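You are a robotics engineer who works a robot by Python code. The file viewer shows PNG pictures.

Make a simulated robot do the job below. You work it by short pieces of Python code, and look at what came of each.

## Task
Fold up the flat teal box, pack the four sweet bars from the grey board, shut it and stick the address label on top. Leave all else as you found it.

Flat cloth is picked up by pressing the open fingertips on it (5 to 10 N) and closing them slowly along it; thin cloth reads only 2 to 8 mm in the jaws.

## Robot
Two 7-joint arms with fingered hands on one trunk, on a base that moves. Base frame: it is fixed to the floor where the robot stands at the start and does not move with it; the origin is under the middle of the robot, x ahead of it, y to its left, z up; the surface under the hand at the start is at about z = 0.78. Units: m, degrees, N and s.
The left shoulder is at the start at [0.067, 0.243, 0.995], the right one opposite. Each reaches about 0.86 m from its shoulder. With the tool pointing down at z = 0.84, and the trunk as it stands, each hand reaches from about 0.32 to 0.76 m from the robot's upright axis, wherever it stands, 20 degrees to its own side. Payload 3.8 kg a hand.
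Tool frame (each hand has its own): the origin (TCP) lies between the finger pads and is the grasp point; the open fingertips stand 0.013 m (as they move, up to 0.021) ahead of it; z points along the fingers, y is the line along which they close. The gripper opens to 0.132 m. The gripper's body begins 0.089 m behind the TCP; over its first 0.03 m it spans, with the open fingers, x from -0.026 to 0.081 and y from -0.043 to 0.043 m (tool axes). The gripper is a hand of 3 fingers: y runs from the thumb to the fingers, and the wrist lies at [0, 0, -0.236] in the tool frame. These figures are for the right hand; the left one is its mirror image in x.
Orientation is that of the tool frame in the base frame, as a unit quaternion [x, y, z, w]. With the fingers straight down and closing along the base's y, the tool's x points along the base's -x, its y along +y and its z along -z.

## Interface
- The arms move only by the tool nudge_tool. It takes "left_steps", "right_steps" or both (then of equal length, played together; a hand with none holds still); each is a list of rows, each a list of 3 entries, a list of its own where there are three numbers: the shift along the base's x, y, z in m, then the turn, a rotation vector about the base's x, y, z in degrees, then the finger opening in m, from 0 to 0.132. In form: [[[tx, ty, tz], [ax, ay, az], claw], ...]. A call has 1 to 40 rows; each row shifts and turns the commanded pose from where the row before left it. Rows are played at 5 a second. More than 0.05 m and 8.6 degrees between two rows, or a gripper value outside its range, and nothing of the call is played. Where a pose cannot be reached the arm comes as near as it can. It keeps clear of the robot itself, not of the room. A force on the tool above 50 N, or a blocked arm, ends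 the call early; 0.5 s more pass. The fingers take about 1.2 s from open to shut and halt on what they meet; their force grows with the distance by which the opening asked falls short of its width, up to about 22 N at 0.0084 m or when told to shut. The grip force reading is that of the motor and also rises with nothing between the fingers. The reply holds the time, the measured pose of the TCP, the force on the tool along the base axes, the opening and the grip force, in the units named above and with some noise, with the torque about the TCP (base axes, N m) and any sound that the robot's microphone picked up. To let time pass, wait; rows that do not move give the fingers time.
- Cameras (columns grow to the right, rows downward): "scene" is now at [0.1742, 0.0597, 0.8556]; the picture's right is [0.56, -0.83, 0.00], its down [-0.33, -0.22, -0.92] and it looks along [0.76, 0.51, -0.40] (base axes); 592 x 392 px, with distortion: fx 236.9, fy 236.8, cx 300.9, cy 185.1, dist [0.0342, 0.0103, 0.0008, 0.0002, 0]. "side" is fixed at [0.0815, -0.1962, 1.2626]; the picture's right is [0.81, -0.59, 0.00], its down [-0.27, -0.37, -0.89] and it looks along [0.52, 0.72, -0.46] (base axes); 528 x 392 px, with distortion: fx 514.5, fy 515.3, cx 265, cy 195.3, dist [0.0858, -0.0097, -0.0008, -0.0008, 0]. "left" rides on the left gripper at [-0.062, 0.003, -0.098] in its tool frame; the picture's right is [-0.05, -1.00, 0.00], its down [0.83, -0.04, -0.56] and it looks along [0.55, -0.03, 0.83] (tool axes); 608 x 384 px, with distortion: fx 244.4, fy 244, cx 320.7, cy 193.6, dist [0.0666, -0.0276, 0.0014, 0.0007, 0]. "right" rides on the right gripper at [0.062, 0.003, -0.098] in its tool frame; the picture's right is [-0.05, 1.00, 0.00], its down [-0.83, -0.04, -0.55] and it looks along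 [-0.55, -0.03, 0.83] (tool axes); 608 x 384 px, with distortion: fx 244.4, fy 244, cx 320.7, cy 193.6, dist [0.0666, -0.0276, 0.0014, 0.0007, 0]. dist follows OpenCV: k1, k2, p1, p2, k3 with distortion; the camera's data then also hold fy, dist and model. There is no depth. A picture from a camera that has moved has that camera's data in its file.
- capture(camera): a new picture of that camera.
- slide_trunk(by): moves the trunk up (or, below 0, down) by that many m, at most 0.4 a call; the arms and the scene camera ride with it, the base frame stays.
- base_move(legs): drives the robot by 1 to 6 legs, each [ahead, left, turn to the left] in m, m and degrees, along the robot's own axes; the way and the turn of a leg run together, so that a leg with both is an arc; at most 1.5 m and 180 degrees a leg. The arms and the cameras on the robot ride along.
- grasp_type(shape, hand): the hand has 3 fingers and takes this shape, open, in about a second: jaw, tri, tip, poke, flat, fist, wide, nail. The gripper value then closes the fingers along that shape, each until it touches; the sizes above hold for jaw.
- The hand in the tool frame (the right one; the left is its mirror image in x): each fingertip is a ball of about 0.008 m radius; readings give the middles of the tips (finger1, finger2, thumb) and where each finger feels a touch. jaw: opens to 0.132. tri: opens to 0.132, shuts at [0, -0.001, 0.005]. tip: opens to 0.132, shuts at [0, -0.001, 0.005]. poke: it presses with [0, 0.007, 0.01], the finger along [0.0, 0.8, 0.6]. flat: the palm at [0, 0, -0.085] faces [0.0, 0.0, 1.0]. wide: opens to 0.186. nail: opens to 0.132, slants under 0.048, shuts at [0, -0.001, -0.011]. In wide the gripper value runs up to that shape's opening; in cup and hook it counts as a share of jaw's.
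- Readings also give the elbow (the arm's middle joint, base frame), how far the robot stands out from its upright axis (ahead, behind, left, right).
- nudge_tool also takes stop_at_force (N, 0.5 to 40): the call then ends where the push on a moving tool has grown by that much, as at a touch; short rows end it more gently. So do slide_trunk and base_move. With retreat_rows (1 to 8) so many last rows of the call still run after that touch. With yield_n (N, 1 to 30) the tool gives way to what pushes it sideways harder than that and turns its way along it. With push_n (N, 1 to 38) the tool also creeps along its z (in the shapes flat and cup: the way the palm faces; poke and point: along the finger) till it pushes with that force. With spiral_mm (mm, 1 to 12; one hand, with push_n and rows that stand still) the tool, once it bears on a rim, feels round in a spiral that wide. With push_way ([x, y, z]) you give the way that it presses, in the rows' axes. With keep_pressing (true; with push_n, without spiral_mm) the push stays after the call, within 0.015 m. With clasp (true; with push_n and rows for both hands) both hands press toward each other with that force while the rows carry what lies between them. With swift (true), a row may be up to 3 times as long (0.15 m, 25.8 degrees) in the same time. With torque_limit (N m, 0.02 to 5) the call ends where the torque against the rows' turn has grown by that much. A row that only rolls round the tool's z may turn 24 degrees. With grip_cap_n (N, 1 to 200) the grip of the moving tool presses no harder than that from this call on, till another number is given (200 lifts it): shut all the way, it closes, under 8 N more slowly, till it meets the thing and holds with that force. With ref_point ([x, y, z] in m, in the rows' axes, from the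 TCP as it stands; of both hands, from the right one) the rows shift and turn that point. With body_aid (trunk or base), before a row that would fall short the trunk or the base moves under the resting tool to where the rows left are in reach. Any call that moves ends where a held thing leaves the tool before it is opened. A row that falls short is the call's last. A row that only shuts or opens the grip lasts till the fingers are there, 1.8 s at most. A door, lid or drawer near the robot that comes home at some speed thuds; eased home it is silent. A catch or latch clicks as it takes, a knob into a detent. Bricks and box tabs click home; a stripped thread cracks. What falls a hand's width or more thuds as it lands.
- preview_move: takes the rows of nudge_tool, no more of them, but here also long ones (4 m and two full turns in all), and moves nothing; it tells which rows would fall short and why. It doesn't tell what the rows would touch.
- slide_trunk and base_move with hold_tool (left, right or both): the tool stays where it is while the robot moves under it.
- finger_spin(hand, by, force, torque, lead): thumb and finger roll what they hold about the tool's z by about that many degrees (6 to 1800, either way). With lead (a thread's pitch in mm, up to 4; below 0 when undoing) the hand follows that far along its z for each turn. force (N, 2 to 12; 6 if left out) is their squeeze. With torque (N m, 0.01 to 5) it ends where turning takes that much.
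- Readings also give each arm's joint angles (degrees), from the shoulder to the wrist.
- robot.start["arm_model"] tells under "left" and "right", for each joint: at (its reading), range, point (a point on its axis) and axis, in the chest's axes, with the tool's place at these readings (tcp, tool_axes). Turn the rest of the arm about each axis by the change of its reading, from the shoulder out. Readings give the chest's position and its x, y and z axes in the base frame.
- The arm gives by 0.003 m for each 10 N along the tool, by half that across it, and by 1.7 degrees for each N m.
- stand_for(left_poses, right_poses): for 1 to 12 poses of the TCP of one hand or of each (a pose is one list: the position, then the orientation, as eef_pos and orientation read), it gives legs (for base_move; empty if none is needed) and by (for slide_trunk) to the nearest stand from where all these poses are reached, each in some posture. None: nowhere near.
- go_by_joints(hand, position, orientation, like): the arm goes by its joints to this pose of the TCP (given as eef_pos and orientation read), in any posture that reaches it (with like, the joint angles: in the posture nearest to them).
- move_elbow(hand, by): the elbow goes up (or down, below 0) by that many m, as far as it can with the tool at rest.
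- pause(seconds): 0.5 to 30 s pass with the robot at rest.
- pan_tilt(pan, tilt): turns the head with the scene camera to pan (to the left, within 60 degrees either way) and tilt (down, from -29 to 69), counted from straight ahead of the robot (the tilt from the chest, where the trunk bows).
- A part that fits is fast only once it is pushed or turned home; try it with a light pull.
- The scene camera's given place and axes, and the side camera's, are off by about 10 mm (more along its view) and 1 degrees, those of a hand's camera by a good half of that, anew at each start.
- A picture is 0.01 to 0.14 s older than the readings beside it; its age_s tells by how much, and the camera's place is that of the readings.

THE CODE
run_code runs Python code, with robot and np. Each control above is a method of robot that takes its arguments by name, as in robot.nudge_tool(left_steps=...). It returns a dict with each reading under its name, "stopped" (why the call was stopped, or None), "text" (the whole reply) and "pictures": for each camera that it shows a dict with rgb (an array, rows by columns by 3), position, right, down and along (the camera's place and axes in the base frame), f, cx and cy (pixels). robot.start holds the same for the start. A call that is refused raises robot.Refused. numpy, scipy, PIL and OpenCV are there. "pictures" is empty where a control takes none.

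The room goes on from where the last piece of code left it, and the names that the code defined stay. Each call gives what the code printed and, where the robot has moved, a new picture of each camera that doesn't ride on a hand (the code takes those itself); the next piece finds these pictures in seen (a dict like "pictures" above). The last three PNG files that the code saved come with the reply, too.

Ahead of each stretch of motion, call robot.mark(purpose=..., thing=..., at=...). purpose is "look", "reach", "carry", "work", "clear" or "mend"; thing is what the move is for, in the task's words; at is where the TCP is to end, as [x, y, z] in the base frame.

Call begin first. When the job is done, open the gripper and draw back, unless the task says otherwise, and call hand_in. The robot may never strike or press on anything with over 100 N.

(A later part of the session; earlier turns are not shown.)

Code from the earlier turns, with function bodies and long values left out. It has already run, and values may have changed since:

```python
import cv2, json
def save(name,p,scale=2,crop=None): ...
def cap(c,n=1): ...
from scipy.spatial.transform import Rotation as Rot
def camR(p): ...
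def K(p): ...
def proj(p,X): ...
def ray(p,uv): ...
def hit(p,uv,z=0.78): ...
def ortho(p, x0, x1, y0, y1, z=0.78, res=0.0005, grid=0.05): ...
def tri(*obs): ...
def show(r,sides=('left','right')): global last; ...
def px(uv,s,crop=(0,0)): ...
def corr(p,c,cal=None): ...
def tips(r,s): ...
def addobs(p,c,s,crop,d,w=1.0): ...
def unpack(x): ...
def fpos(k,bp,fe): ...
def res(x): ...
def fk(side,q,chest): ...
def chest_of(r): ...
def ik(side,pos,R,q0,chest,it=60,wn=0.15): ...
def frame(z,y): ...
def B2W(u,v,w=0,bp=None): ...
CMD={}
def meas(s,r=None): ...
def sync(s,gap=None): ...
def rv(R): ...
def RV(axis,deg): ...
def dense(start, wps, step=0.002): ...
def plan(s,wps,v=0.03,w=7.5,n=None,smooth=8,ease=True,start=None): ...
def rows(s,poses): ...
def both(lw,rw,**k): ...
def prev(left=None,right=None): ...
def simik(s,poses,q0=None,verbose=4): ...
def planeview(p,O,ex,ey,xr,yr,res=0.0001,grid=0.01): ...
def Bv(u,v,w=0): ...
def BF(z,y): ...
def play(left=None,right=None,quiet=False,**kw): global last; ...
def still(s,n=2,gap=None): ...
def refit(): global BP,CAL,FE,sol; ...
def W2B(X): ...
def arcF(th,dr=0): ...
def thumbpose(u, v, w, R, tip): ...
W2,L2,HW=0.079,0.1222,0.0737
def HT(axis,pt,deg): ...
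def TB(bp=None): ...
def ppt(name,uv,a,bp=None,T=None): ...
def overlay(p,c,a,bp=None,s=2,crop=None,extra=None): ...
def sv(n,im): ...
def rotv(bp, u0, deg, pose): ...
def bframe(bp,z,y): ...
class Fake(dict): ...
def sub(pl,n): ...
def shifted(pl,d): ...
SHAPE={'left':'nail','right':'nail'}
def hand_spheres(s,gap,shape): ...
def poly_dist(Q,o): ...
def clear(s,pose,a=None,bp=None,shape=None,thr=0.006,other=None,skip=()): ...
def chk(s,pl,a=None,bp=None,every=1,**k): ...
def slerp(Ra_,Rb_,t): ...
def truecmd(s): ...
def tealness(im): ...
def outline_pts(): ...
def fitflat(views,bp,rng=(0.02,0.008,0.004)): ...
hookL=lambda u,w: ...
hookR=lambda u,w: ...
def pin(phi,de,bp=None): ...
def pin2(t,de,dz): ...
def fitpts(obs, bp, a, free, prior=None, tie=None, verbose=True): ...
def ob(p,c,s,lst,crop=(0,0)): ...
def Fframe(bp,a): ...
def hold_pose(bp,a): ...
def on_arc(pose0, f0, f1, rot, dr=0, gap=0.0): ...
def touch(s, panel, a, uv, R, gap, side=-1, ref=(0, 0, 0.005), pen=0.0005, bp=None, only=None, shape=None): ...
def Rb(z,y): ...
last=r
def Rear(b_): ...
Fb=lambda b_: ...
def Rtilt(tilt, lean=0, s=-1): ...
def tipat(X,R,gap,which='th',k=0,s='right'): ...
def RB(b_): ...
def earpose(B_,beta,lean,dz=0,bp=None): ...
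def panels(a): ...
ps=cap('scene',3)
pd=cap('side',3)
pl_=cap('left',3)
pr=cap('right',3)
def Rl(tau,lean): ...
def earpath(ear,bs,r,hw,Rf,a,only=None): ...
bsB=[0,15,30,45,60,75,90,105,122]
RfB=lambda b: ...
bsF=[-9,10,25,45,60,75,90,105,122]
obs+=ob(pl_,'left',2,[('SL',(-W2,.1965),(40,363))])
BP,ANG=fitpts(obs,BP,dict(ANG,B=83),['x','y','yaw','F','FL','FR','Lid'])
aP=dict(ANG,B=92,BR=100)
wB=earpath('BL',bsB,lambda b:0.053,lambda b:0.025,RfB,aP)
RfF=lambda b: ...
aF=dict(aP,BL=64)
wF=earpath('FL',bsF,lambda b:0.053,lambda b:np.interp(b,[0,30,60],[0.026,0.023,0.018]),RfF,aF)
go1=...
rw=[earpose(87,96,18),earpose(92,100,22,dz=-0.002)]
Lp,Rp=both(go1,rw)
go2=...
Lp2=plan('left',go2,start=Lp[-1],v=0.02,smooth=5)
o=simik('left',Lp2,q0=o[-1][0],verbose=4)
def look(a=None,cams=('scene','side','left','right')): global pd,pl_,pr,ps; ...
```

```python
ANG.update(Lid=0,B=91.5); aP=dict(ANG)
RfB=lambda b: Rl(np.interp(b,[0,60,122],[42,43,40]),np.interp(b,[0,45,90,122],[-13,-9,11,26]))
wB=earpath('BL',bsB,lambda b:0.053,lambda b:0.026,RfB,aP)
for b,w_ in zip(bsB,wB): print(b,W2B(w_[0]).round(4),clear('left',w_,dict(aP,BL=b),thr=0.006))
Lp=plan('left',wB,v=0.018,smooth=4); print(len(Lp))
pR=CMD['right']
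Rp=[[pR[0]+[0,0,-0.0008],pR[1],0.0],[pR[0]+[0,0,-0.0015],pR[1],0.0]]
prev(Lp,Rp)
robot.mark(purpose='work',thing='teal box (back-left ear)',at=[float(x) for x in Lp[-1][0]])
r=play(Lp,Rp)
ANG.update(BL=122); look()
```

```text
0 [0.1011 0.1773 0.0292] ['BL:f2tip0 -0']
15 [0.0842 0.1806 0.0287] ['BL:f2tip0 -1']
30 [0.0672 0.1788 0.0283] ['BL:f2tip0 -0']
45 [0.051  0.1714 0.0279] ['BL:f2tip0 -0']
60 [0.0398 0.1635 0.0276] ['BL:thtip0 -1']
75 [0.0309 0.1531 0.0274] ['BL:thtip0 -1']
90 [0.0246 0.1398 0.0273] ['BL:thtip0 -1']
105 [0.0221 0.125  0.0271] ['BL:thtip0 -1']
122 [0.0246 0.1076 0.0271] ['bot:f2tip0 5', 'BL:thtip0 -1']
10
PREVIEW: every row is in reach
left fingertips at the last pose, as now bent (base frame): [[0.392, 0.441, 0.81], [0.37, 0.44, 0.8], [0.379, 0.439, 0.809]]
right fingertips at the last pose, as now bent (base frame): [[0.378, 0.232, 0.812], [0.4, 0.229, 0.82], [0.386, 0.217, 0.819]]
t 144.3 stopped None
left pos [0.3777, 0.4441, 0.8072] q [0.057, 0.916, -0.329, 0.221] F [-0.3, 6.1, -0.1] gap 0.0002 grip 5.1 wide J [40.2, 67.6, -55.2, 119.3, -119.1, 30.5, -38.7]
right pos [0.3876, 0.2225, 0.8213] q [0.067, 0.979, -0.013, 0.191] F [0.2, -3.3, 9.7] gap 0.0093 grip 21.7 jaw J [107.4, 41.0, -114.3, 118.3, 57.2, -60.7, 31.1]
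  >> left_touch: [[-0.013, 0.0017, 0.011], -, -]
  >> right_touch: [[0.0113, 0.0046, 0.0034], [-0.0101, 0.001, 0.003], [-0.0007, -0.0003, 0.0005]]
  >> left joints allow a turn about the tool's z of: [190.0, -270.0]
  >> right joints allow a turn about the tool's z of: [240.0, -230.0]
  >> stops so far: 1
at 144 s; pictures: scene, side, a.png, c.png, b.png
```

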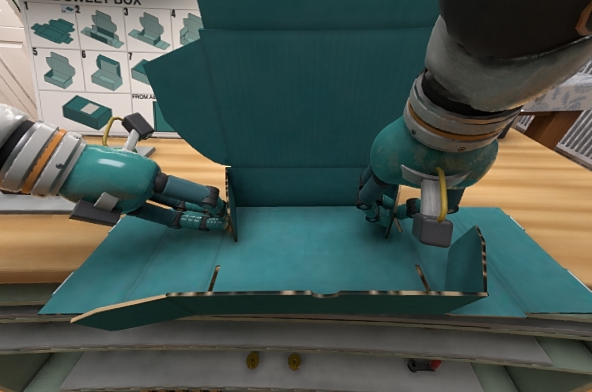

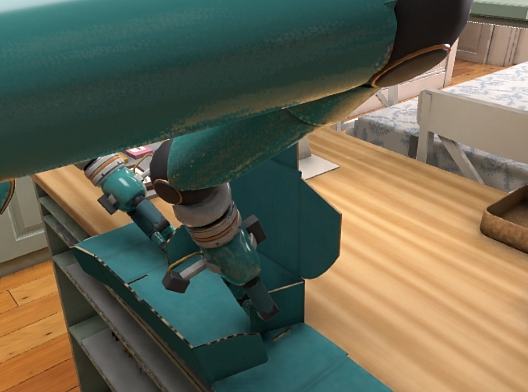

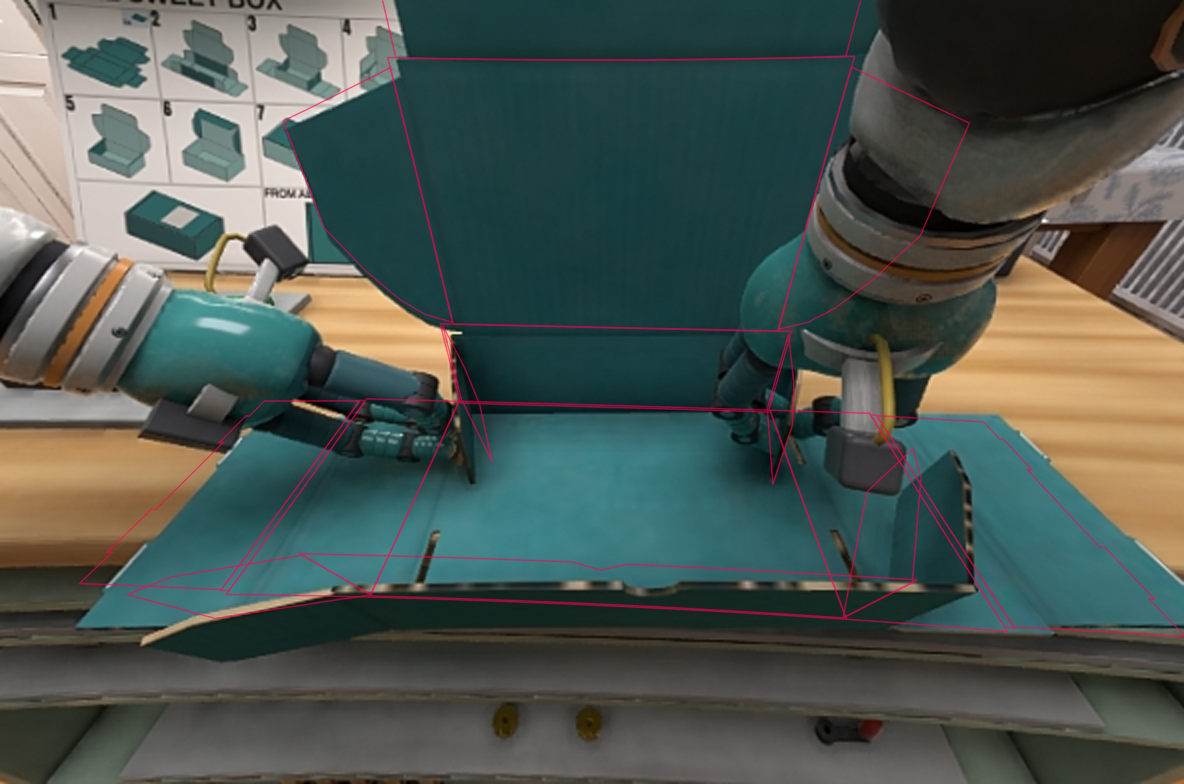

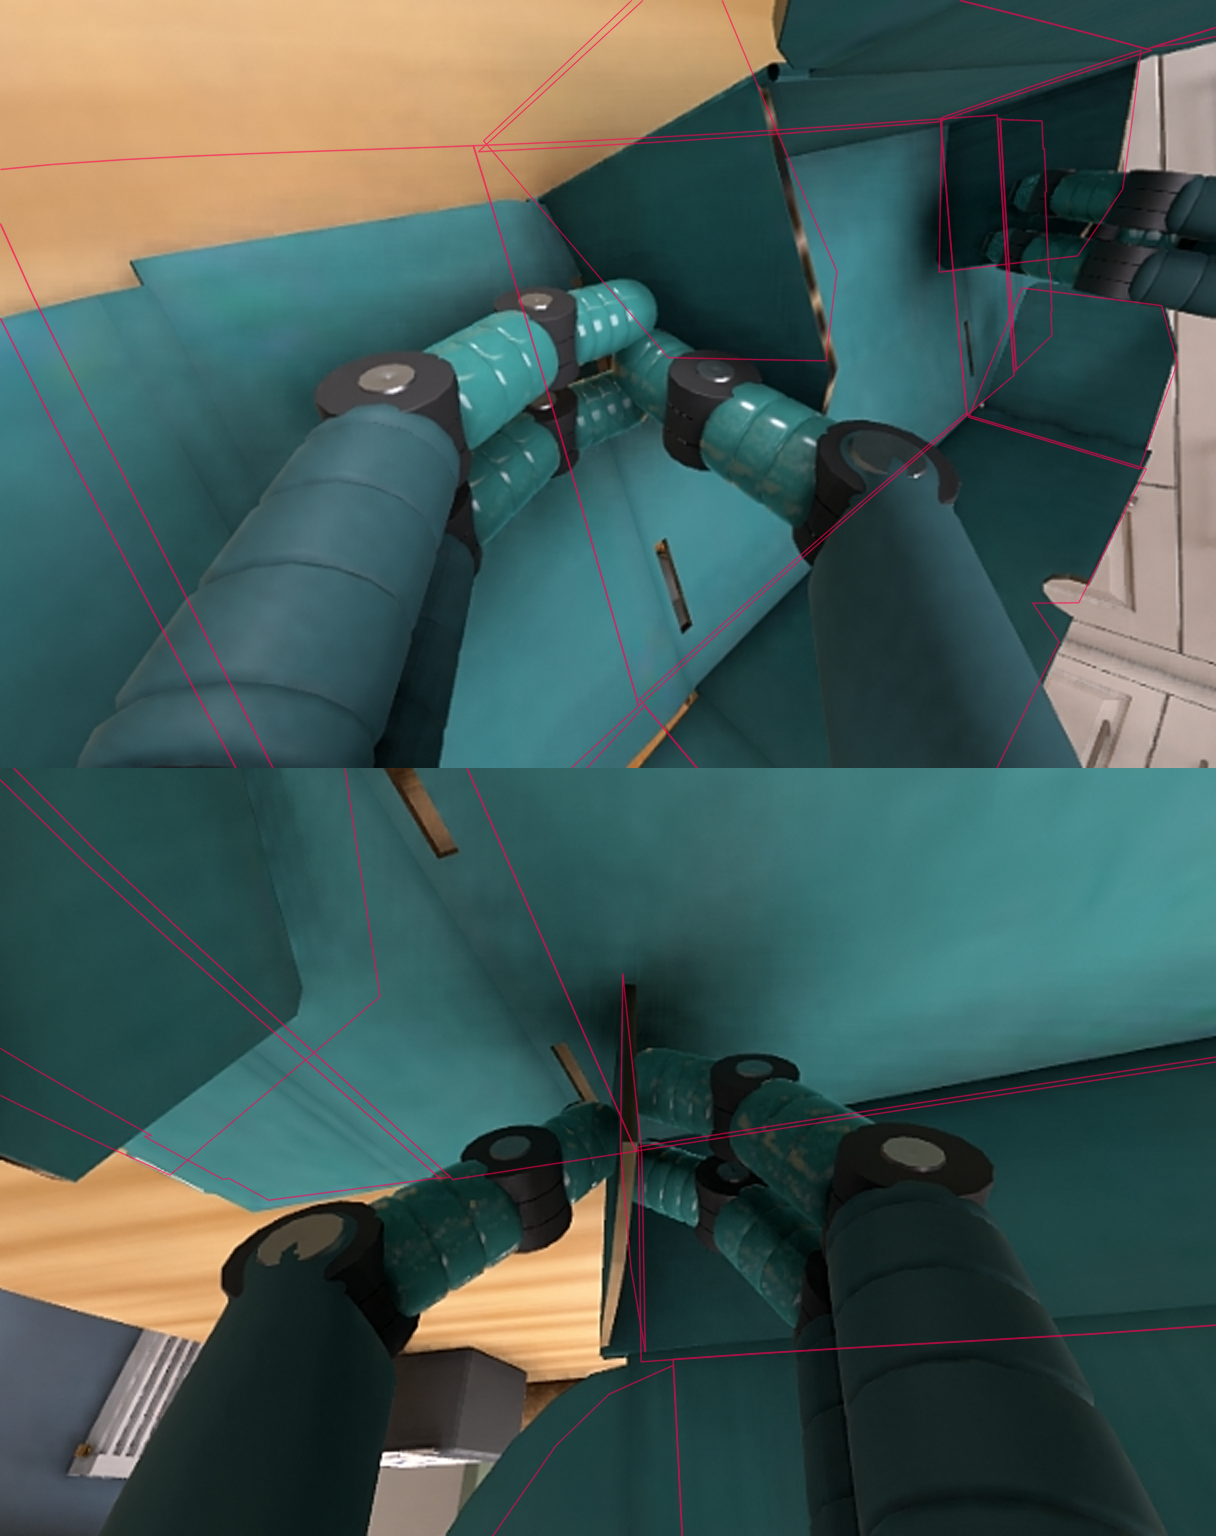

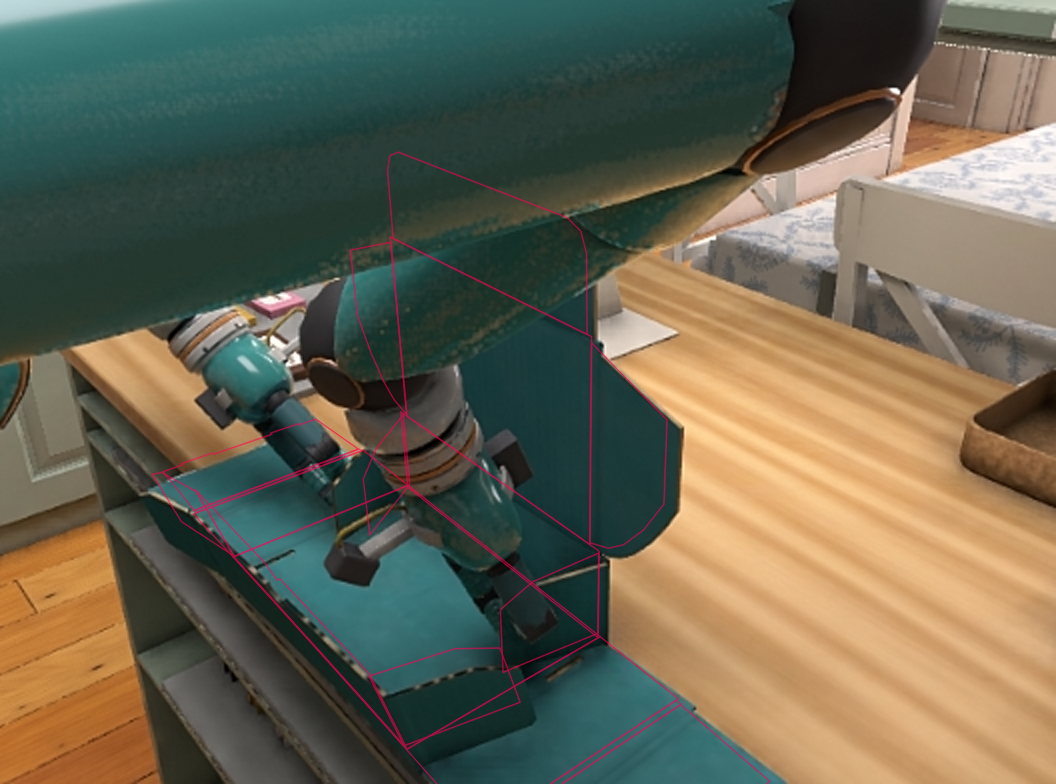

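```python
obs=ob(ps,'scene',2,[('IL',(-.0735,.2744),(77,627)),('FL',(-.1347,.1953),(141,643)),('F',(-.1527,.121),(331,589)),('F',(-.1527,-.121),(973,588)),('FR',(-.1347,-.1953),(953,453)),('IR',(.0735,-.2744),(1000,416)),('SR',(-W2,-.1965),(1055,633)),('BL',(.0815,.1953),(472,483)),('B',(.1535,.121),(449,333))])
obs+=ob(pl_,'left',2,[('SL',(W2,.1965),(131,261)),('BL',(.1507,.121),(762,83)),('BL',(.1347,.1953),(824,412))])
obs+=ob(pr,'right',2,[('IR',(.0735,-.2744),(252,1211-768)),('BR',(.0815,-.1953),(629,984-768)),('B',(.1535,-.121),(601,1357-768)),('FR',(-.1347,-.1953),(77,1181-768)),('FR',(-.0815,-.1953),(297,1014-768))])
obs+=ob(pd,'side',2,[('DR',(.2782,-.1762),(683,430)),('B',(.1535,-.121),(608,558)),('bot',(W2,-L2),(609,643)),('F',(-.1527,-.121),(385,694))])
BP,ANG=fitpts(obs,BP,dict(ANG,BL=100),['x','y','yaw','F','FL','FR','Lid','B','BL','BR'])
sv('a.png',overlay(ps,'scene',ANG,s=2)); sv('c.png',np.vstack([overlay(pl_,'left',ANG,s=2),overlay(pr,'right',ANG,s=2)]))
print(W2B(tips(last,'left')),W2B(tips(last,'right')))
print(earpose(ANG['B'],ANG['BR'],22)[0],CMD['right'][0],meas('right')[0])
```

```text
bp [0.3534 0.3183 0.782  0.0883] yaw 5.06 {'F': 74.7, 'B': 92.9, 'Lid': -2.2, 'FR': 64.8, 'FL': -11.5, 'BR': 112.8, 'BL': 107.6}
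 resid [ 2.4  0.5  3.8  1.6  3.5  2.   3.9  5.2  1.1  2.2  8.7 19.   1.5  4.8  3.3  6.8  7.7  1.3  1.9  1.7  0.5]
[[0.0494 0.1219 0.0244]
 [0.027  0.1237 0.0151]
 [0.0348 0.1188 0.0254]] [[ 0.0181 -0.0865  0.0314]
 [ 0.0392 -0.093   0.0409]
 [ 0.025  -0.1032  0.0395]]
[0.3871 0.2212 0.8238] [0.387 0.223 0.821] [0.3876 0.2225 0.8213]
at 144 s; pictures: a.png, c.png
```

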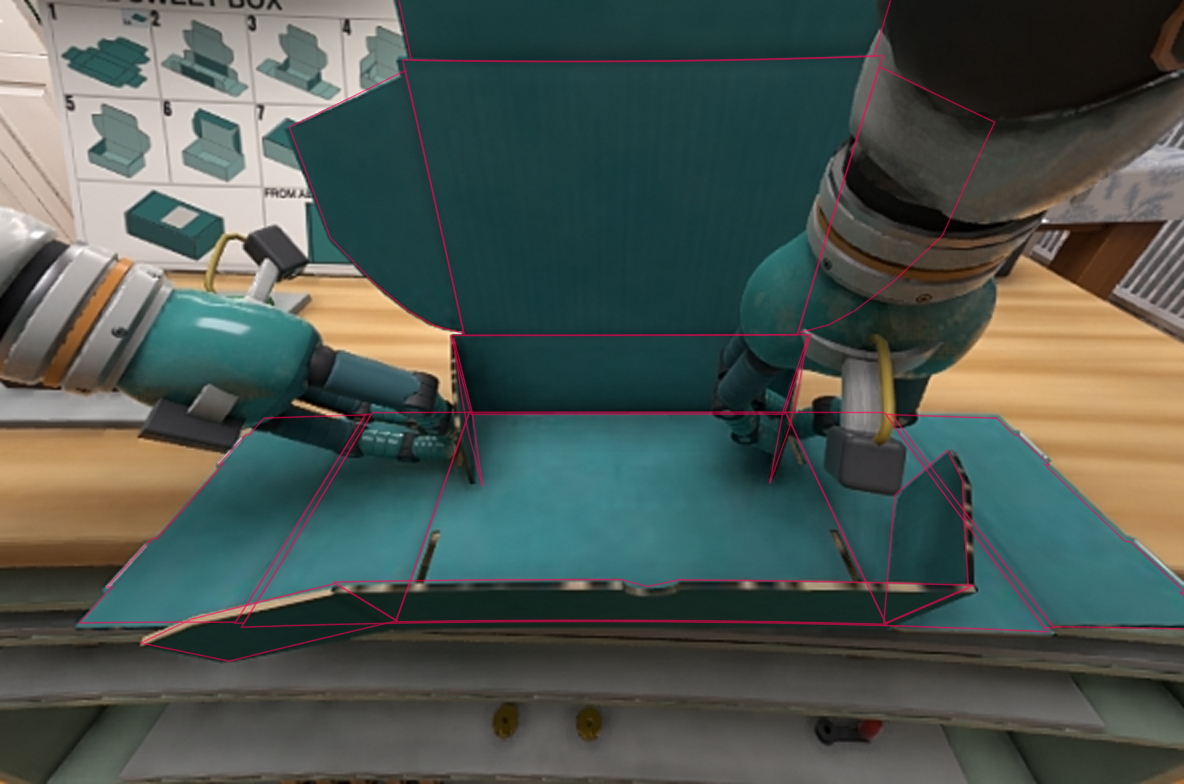

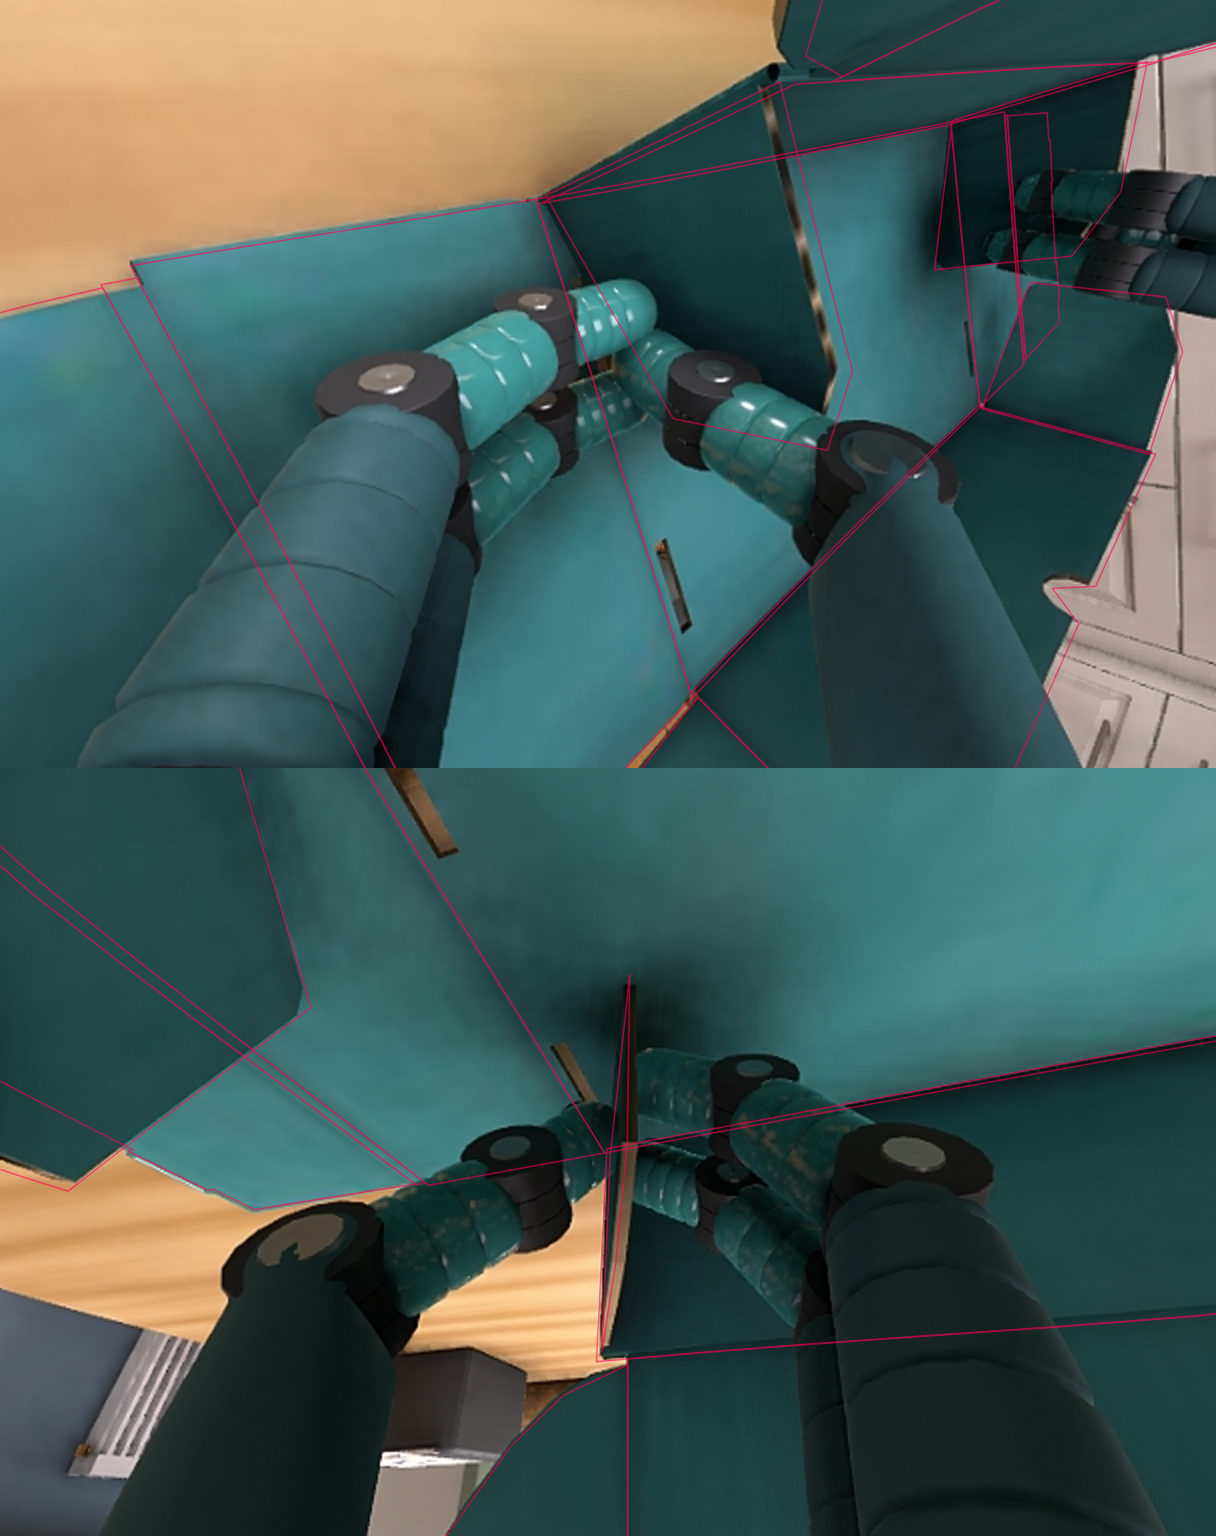

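```python
ANG.update(B=92,BL=105)
aF=dict(ANG,BL=55)
RfF=lambda b: Rl(np.interp(b,[-9,60,122],[52,46,40]),np.interp(b,[-9,45,90,122],[24,18,6,-6]))
bsF=[-10,10,25,45,60,75,90,105,121]
wF=earpath('FL',bsF,lambda b:0.055,lambda b:np.interp(b,[0,30,60],[0.026,0.024,0.019]),RfF,aF)
for b,w_ in zip(bsF,wF): print(b,W2B(w_[0]).round(4),clear('left',w_,dict(aF,FL=b),thr=0.006))
print(W2B(CMD['left'][0]))
go=[(B2W(0.028,0.16,0.03),Rl(44,20),0),(B2W(0.008,0.198,0.034),Rl(47,20),0),(B2W(-0.06,0.228,0.034),Rl(50,22),0),(B2W(-0.112,0.228,0.028),RfF(-9),0),(B2W(-0.136,0.2,0.022),RfF(-9),0),(B2W(-0.130,0.178,0.019),RfF(-9),0)]
La=plan('left',go,v=0.03,smooth=6); chk('left',La,aF,thr=0.006)
Lb=plan('left',wF,v=0.018,smooth=4,start=La[-1])
print(len(La),len(Lb)); prev(La+Lb)
```

```text
-10 [-0.122   0.1744  0.0174] ['FL:f1mid0 -1']
10 [-0.0971  0.1826  0.0236] ['FL:f1tip0 -0']
25 [-0.0794  0.182   0.0275] ['FL:f1tip0 -1']
45 [-0.0574  0.1731  0.0307] ['FL:f1tip0 -0']
60 [-0.0459  0.1647  0.0313] ['FL:thtip0 -1']
75 [-0.0372  0.1537  0.0338] ['FL:thtip0 -0']
90 [-0.0313  0.1399  0.0355] ['FL:thtip0 -1']
105 [-0.029   0.1246  0.0361] ['FL:thtip0 -1']
121 [-0.0312  0.1079  0.0355] ['FL:thtip0 -0']
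[0.0372 0.1211 0.0271]
  l 0 ['BL:f2mid0 -11']
  l 1 ['BL:thmid0 -10']
  l 2 ['BL:thtip0 -0']
  l 10 ['FL:f1tip 6']
11 10
PREVIEW: every row is in reach
left fingertips at the last pose, as now bent (base frame): [[0.324, 0.423, 0.808], [0.3, 0.422, 0.812], [0.313, 0.419, 0.817]]
at 144 s; pictures: scene, side
```

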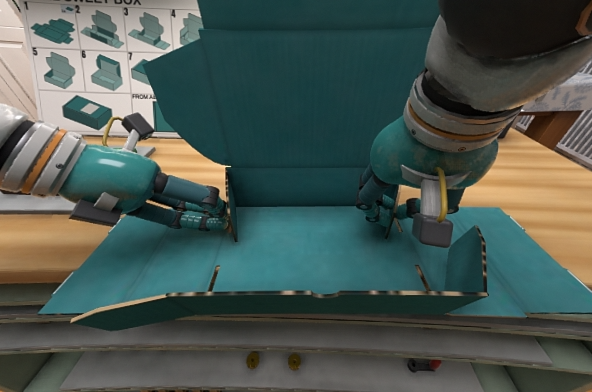

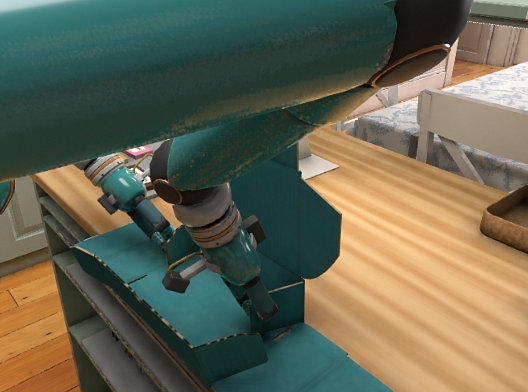

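```python
robot.mark(purpose='reach',thing='teal box (front-left ear)',at=[float(x) for x in La[-1][0]])
r=play(La,quiet=True); print(r['stopped'],r['left_contact_force'],r['right_contact_force'])
if not r['stopped']:
    robot.mark(purpose='work',thing='teal box (front-left ear)',at=[float(x) for x in Lb[-1][0]])
    r=play(Lb); print(r['right_contact_force'])
ANG.update(FL=121); look()
```

```text
None [-0.5, 0.6, 0.5] [0.9, -3.4, 9.4]
t 149.6 stopped None
left pos [0.3109, 0.4231, 0.8169] q [-0.06, 0.936, -0.345, -0.029] F [0.0, 1.4, 0.8] gap 0.0002 grip 5.3 wide J [100.7, 65.6, -125.9, 118.4, -31.9, 10.0, -76.4]
  >> right_touch: [[0.012, 0.005, 0.0031], [-0.0116, 0.001, 0.0027], [-0.0008, -0.0004, -0.0004]]
  >> left joints allow a turn about the tool's z of: [130.0, -330.0]
  >> stops so far: 1
[1.1, -2.3, 9.0]
at 151 s; pictures: scene, side, a.png, c.png, b.png
```

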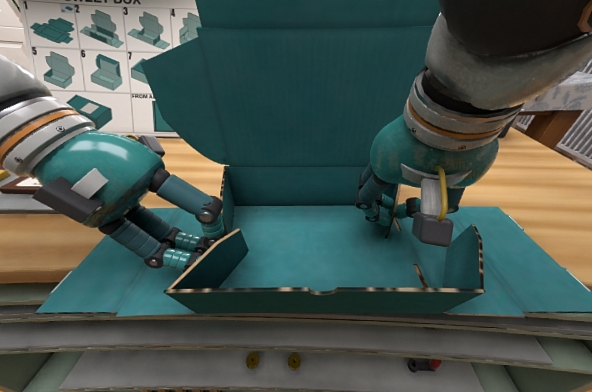

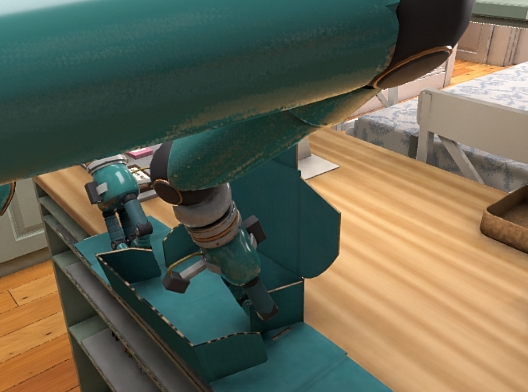

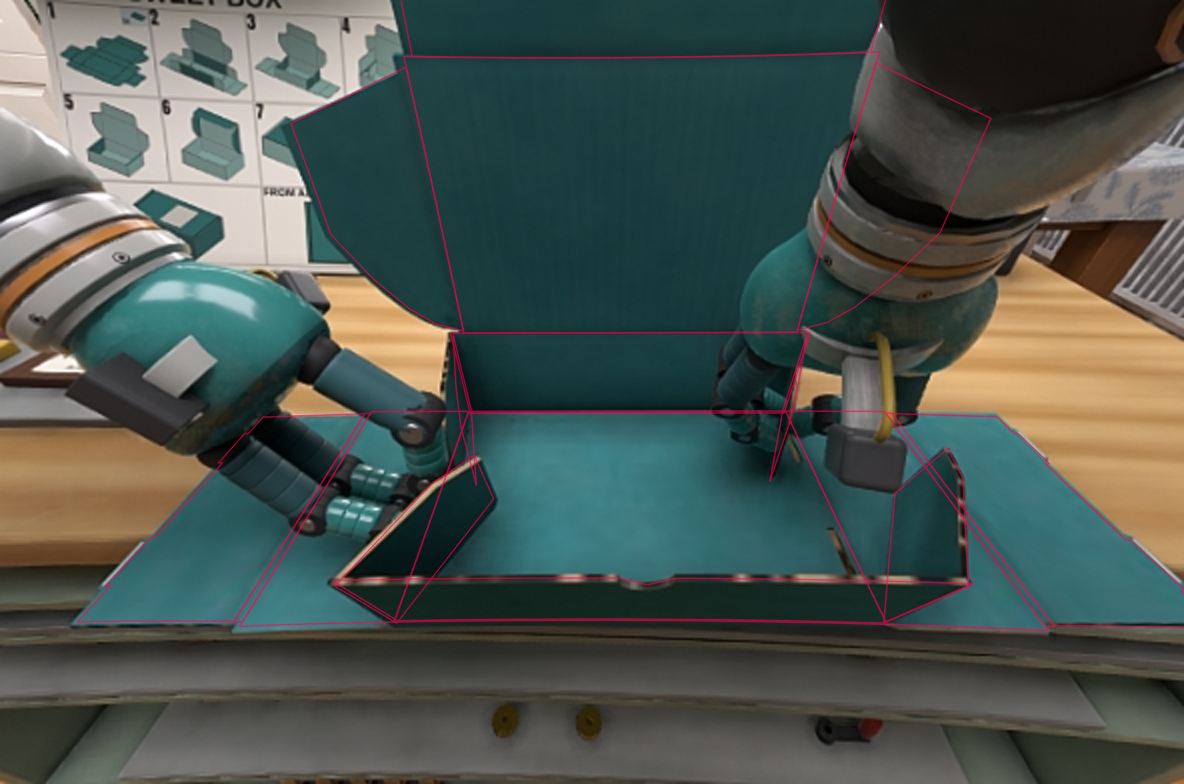

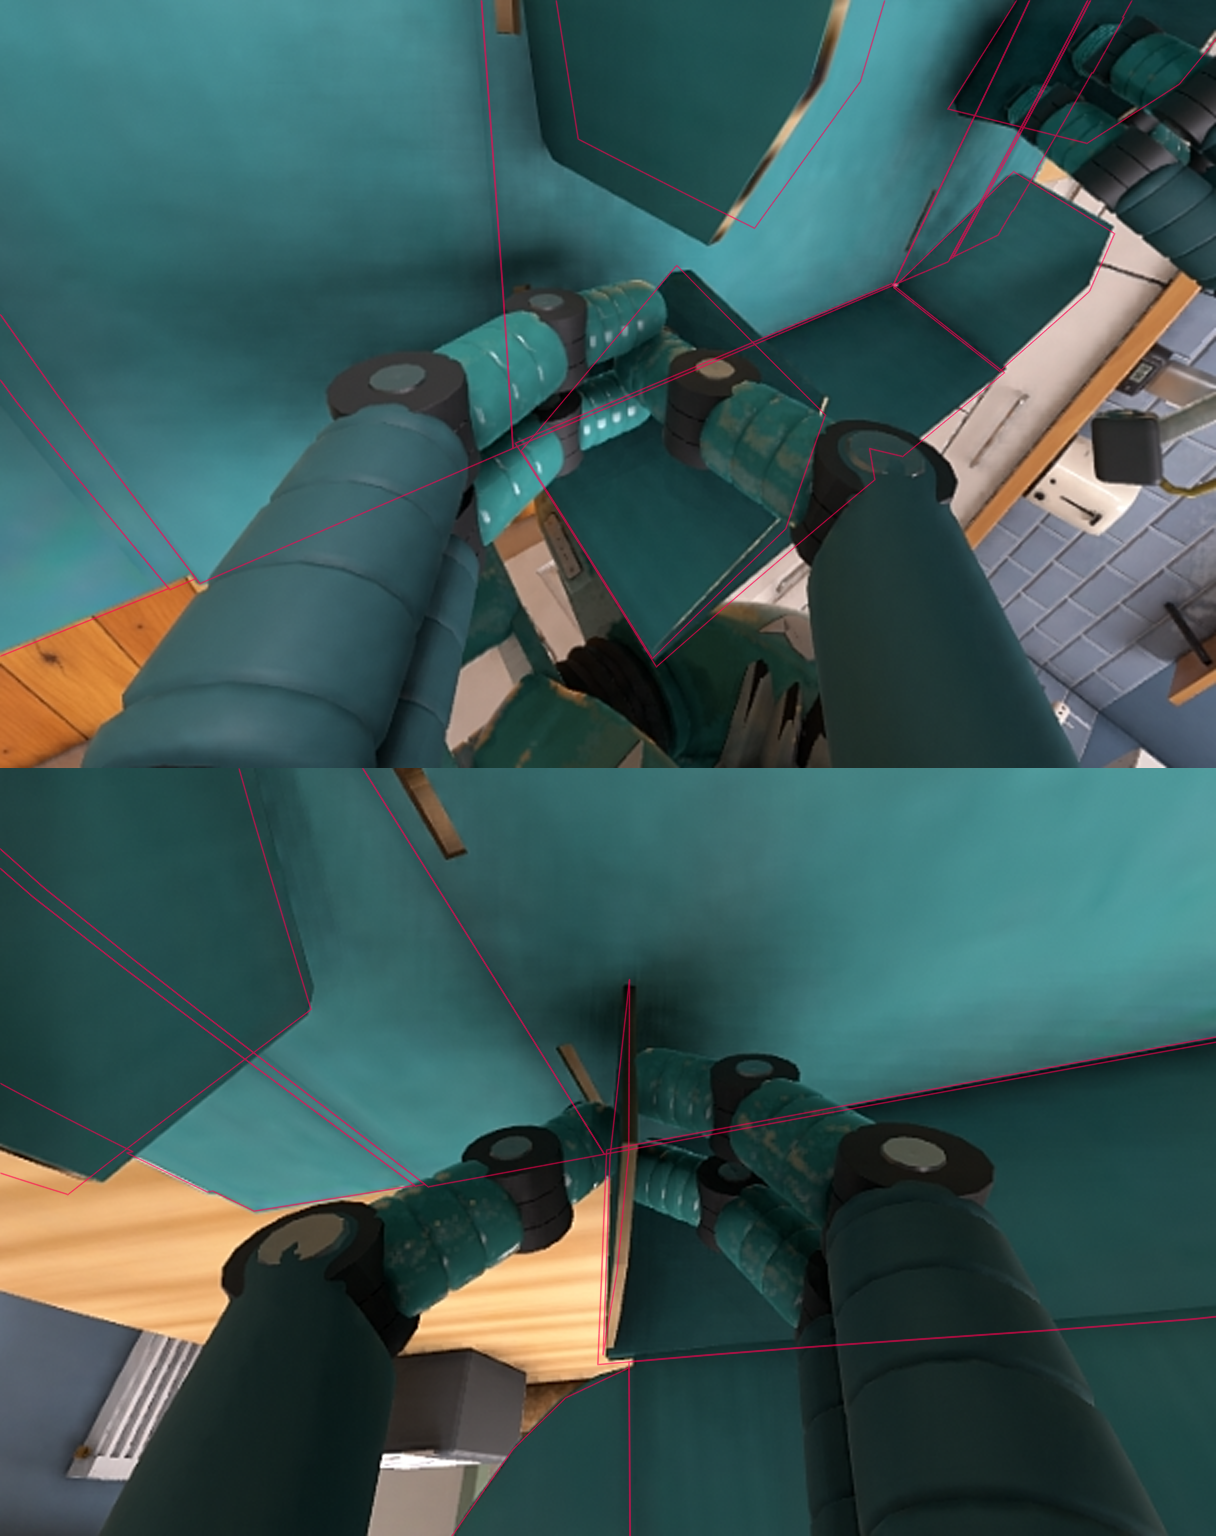

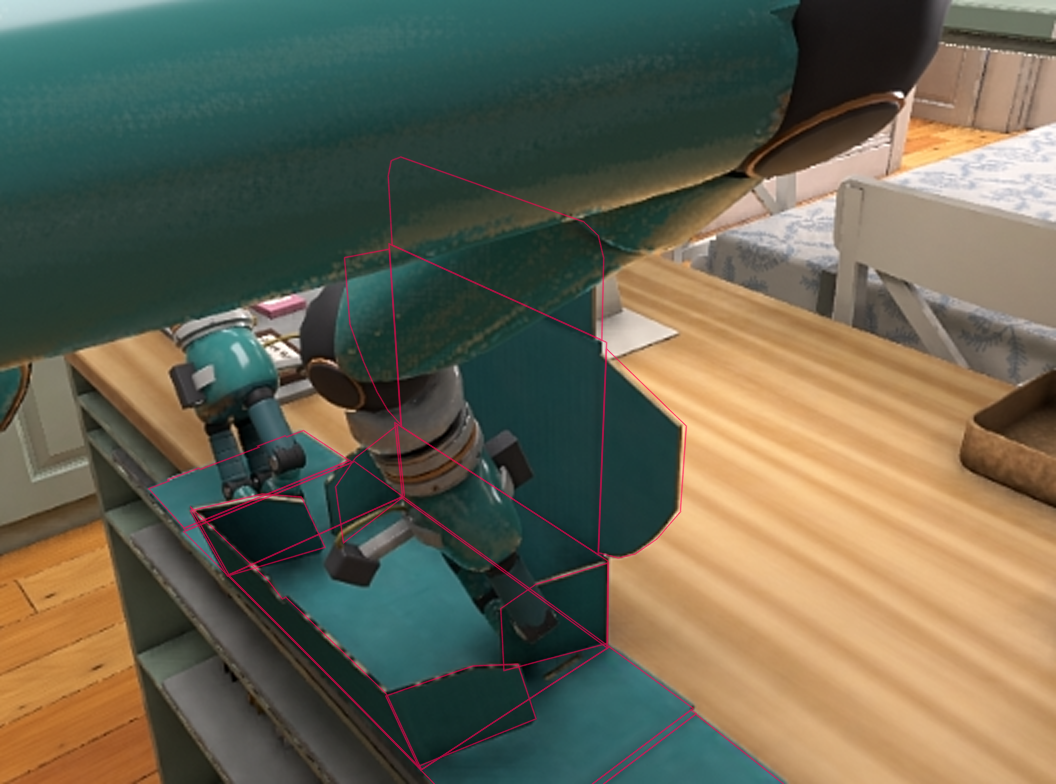

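```python
def drawlines(p,c,lines,s=2,crop=None):
    q=corr(p,c); im=p['rgb']; crop=crop or (0,0,im.shape[1],im.shape[0])
    im=cv2.resize(im[crop[1]:crop[3],crop[0]:crop[2]],None,fx=s,fy=s,interpolation=cv2.INTER_CUBIC); ov=im.copy()
    for k,(A,B_) in enumerate(lines):
        uv=(proj(q,np.linspace(A,B_,20))-np.array(crop[:2])+0.5)*s-0.5
        for i in range(19):
            if np.abs(uv[i:i+2]).max()<5000: cv2.line(ov,tuple((uv[i]*8).round().astype(int).tolist()),tuple((uv[i+1]*8).round().astype(int).tolist()),[(255,0,0),(0,255,0),(0,80,255),(255,255,0),(255,0,255)][k%5],1,cv2.LINE_AA,3)
    return cv2.addWeighted(im,0.3,ov,0.7,0)
xe=lambda y:0.320-0.055*(y-0.24)
L=[((xe(0.55),0.55,z),(xe(0.85),0.85,z)) for z in (0.78,0.75,0.72,0.69,0.66)]
sv('a.png',drawlines(pd,'side',L,5,(20,150,200,320)))
L=[((xe(0.35),0.35,z),(xe(0.65),0.65,z)) for z in (0.78,0.75,0.72,0.69,0.66)]
sv('b.png',drawlines(ps,'scene',L,4,(0,240,296,392)))
print(ps['position'],pd['position'])
```

```text
[0.1595 0.323  1.0208] [ 0.0815 -0.1962  1.2626]
at 151 s; pictures: a.png, b.png
```

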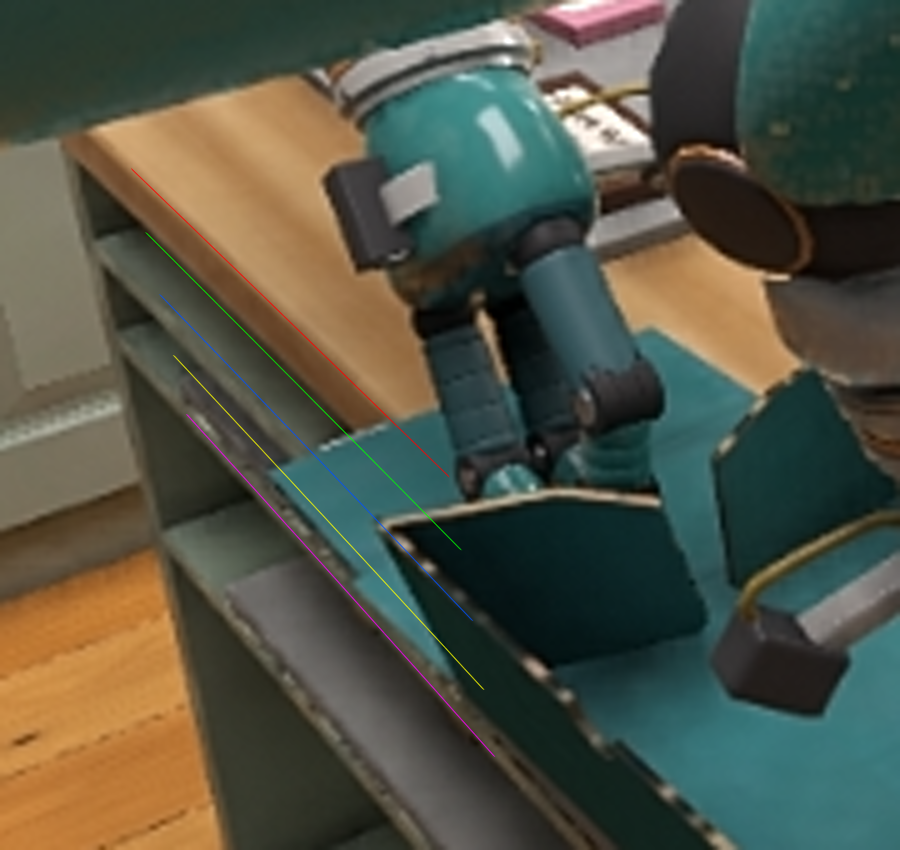

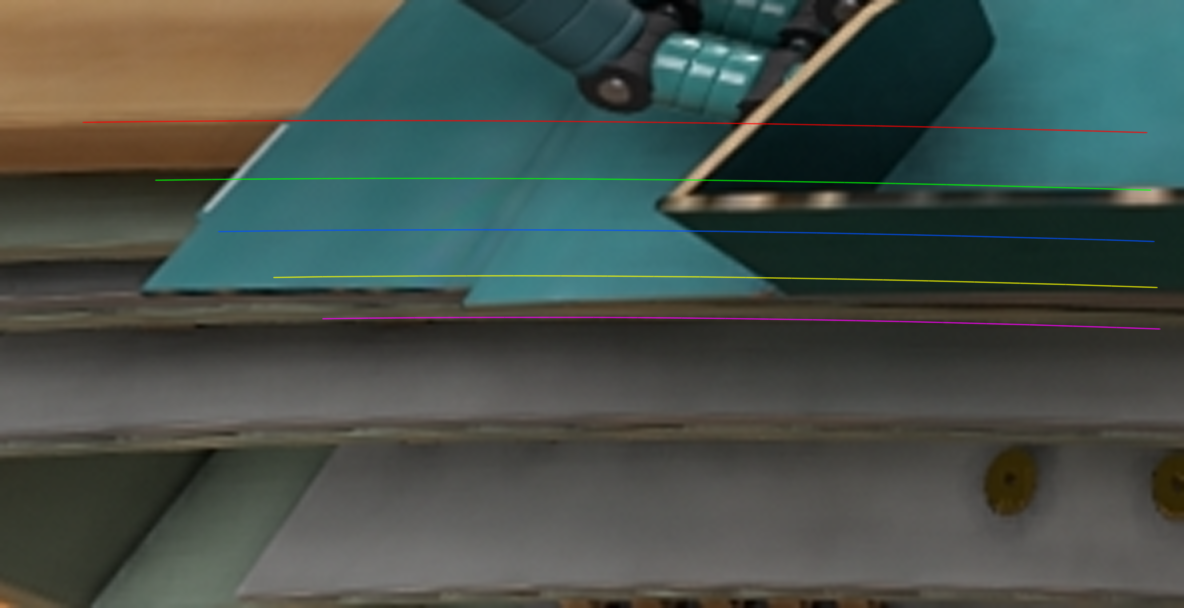

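```python
obs=ob(ps,'scene',2,[('IL',(-.0735,.2744),(72,624)),('SL',(-W2,.1965),(233,631)),('F',(-.1527,.121),(330,582)),('F',(-.1527,-.121),(968,582)),('FR',(-.1347,-.1953),(949,449)),('IR',(.0735,-.2744),(997,415)),('SR',(-W2,-.1965),(1049,631)),('FL',(-.1347,.1953),(481,458))])
obs+=ob(pl_,'left',2,[('BL',(.1347,.1953),(713,243)),('BL',(.0815,.1953),(552,158)),('bot',(-W2,-L2),(895,286)),('SL',(-W2,.1965),(197,589))])
obs+=ob(pr,'right',2,[('IR',(.0735,-.2744),(255,1211-768)),('BR',(.0815,-.1953),(629,986-768)),('B',(.1535,-.121),(606,1357-768)),('FR',(-.1347,-.1953),(105,1182-768)),('FR',(-.0815,-.1953),(310,1012-768))])
obs+=ob(pd,'side',2,[('DR',(.2782,-.1762),(683,428)),('B',(.1535,-.121),(606,562)),('bot',(W2,-L2),(608,644)),('F',(-.1527,-.121),(387,694))])
BP,ANG=fitpts(obs,BP,dict(ANG,BL=97),['x','y','yaw','F','FL','FR','Lid','B','BL','BR'])
from scipy.optimize import minimize
LS,LP,LI=0.0743,0.0043,0.0736
def flap_pts(th):
    a=np.cumsum(np.radians(th)); p=[np.array([L2,-0.001])]
    for l,x in zip((LS,LP,LI),a): p.append(p[-1]+l*np.array([np.cos(x),np.sin(x)]))
    return np.array(p)
def flap_dist(th,X):
    # X: (n,3) in box coordinates mirrored to the +v side; distance to the three panels' surfaces
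    p=flap_pts(th); out=[]
    for i,hw in enumerate((W2,0.077,0.075)):
        d=p[i+1]-p[i]; t=np.clip(((X[:,1:]-p[i])@d)/(d@d),0,1); e=X[:,1:]-p[i]-t[:,None]*d
        out.append(np.hypot(np.maximum(0,np.abs(X[:,0])-hw),np.maximum(0,np.linalg.norm(e,axis=1)-0.001)))
    return np.array(out)
def flapsim(s,poses,th0=(0,0,0),thp0=(0,0,0),sub=4,verbose=1,start=None):
    th=np.array(th0,float); thp=np.array(thp0,float); k=0.158; sg=1 if s=='left' else -1; out=[]
    prevp=start or poses[0]
    for i,pz in enumerate(poses):
        for t in np.linspace(0,1,sub+1)[1:]:
            p=prevp[0]+(pz[0]-prevp[0])*t; R=Rot.from_rotvec(rv(pz[1]@prevp[1].T)*t).as_matrix()@prevp[1]; g=prevp[2]+(pz[2]-prevp[2])*t
            nm,C,r_=hand_spheres(s,g,SHAPE[s]); X=W2B(p+C@R.T)*[1,sg,1]
            def E(x):
                xr=np.radians(x); pr_=np.radians(thp); lim=2*pr_
                e=np.where(xr<=lim,0.5*k*(xr-pr_)**2,0.5*k*pr_**2+0.25*k*(xr**2-lim**2)).sum()
                P_=flap_pts(x); e+=0.05*((P_[0,1]+P_[1,1])+(P_[2,1]+P_[3,1]))/2
                e+=5*(np.minimum(0,xr)**2).sum()+20*max(0,xr[0]-np.radians(91))**2
                pen=np.maximum(0,r_-flap_dist(x,X).min(0))
                return (e+1500*(pen**2).sum())*100
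            th=minimize(E,th,method='L-BFGS-B',bounds=[(a-8,a+8) for a in th],options=dict(eps=1e-3)).x; thp=np.maximum(thp,th/2)
        D=flap_dist(th,X)-r_; c=[(nm[j],'SPI'[D[:,j].argmin()],round(D[:,j].min()*1000,1)) for j in np.where(D.min(0)<0.0003)[0]]
        out.append((th.copy(),thp.copy())); prevp=pz
        if verbose and i%verbose==0: print(i,W2B(pz[0]).round(3),round(pz[2],3),th.round(0),c)
    return out
def Rly(tau,lean,yaw,s=1): return RV((0,0,1),s*yaw)@Rtilt(tau,lean,s=s)
hook=(B2W(-0.072,0.215,-0.024),Rly(70,10,42),0.0)
print(clear('left',hook,dict(ANG,FL=64),thr=0.015)); print(hook[1][:,2])
for tau,yaw,lean in ((78,42,10),(78,55,10),(65,55,0),(84,45,15)):
    hk=(B2W(-0.072,0.215,-0.026),Rly(tau,lean,yaw),0.0); print(tau,yaw,lean,clear('left',hk,dict(ANG,FL=64),thr=0.015))
```

```text
bp [0.3525 0.3192 0.782  0.0909] yaw 5.21 {'F': 76.7, 'B': 90.3, 'Lid': 1.3, 'FR': 64.8, 'FL': 124.7, 'BR': 112.2, 'BL': 98.9}
 resid [0.5 1.8 3.  2.4 4.  1.2 1.1 1.  7.9 1.2 1.7 0.4 0.6 2.6 4.4 4.1 6.9 1.2 2.  1.  1.9]
['SL:thtip 9', 'PL:thtip 6', 'IL:thmid0 -6']
[ 0.7299 -0.5948 -0.3368]
78 42 10 ['SL:thtip 11', 'PL:thtip 8', 'IL:thmid0 -3']
78 55 10 ['SL:thtip 11', 'PL:thtip 8', 'IL:thmid0 -2']
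65 55 0 ['SL:thmid0 11', 'PL:thmid0 7', 'IL:thmid0 -8']
84 45 15 ['SL:thtip0 12', 'PL:thtip 9', 'IL:thmid0 0']
at 151 s; pictures: none, as the robot has not moved
```

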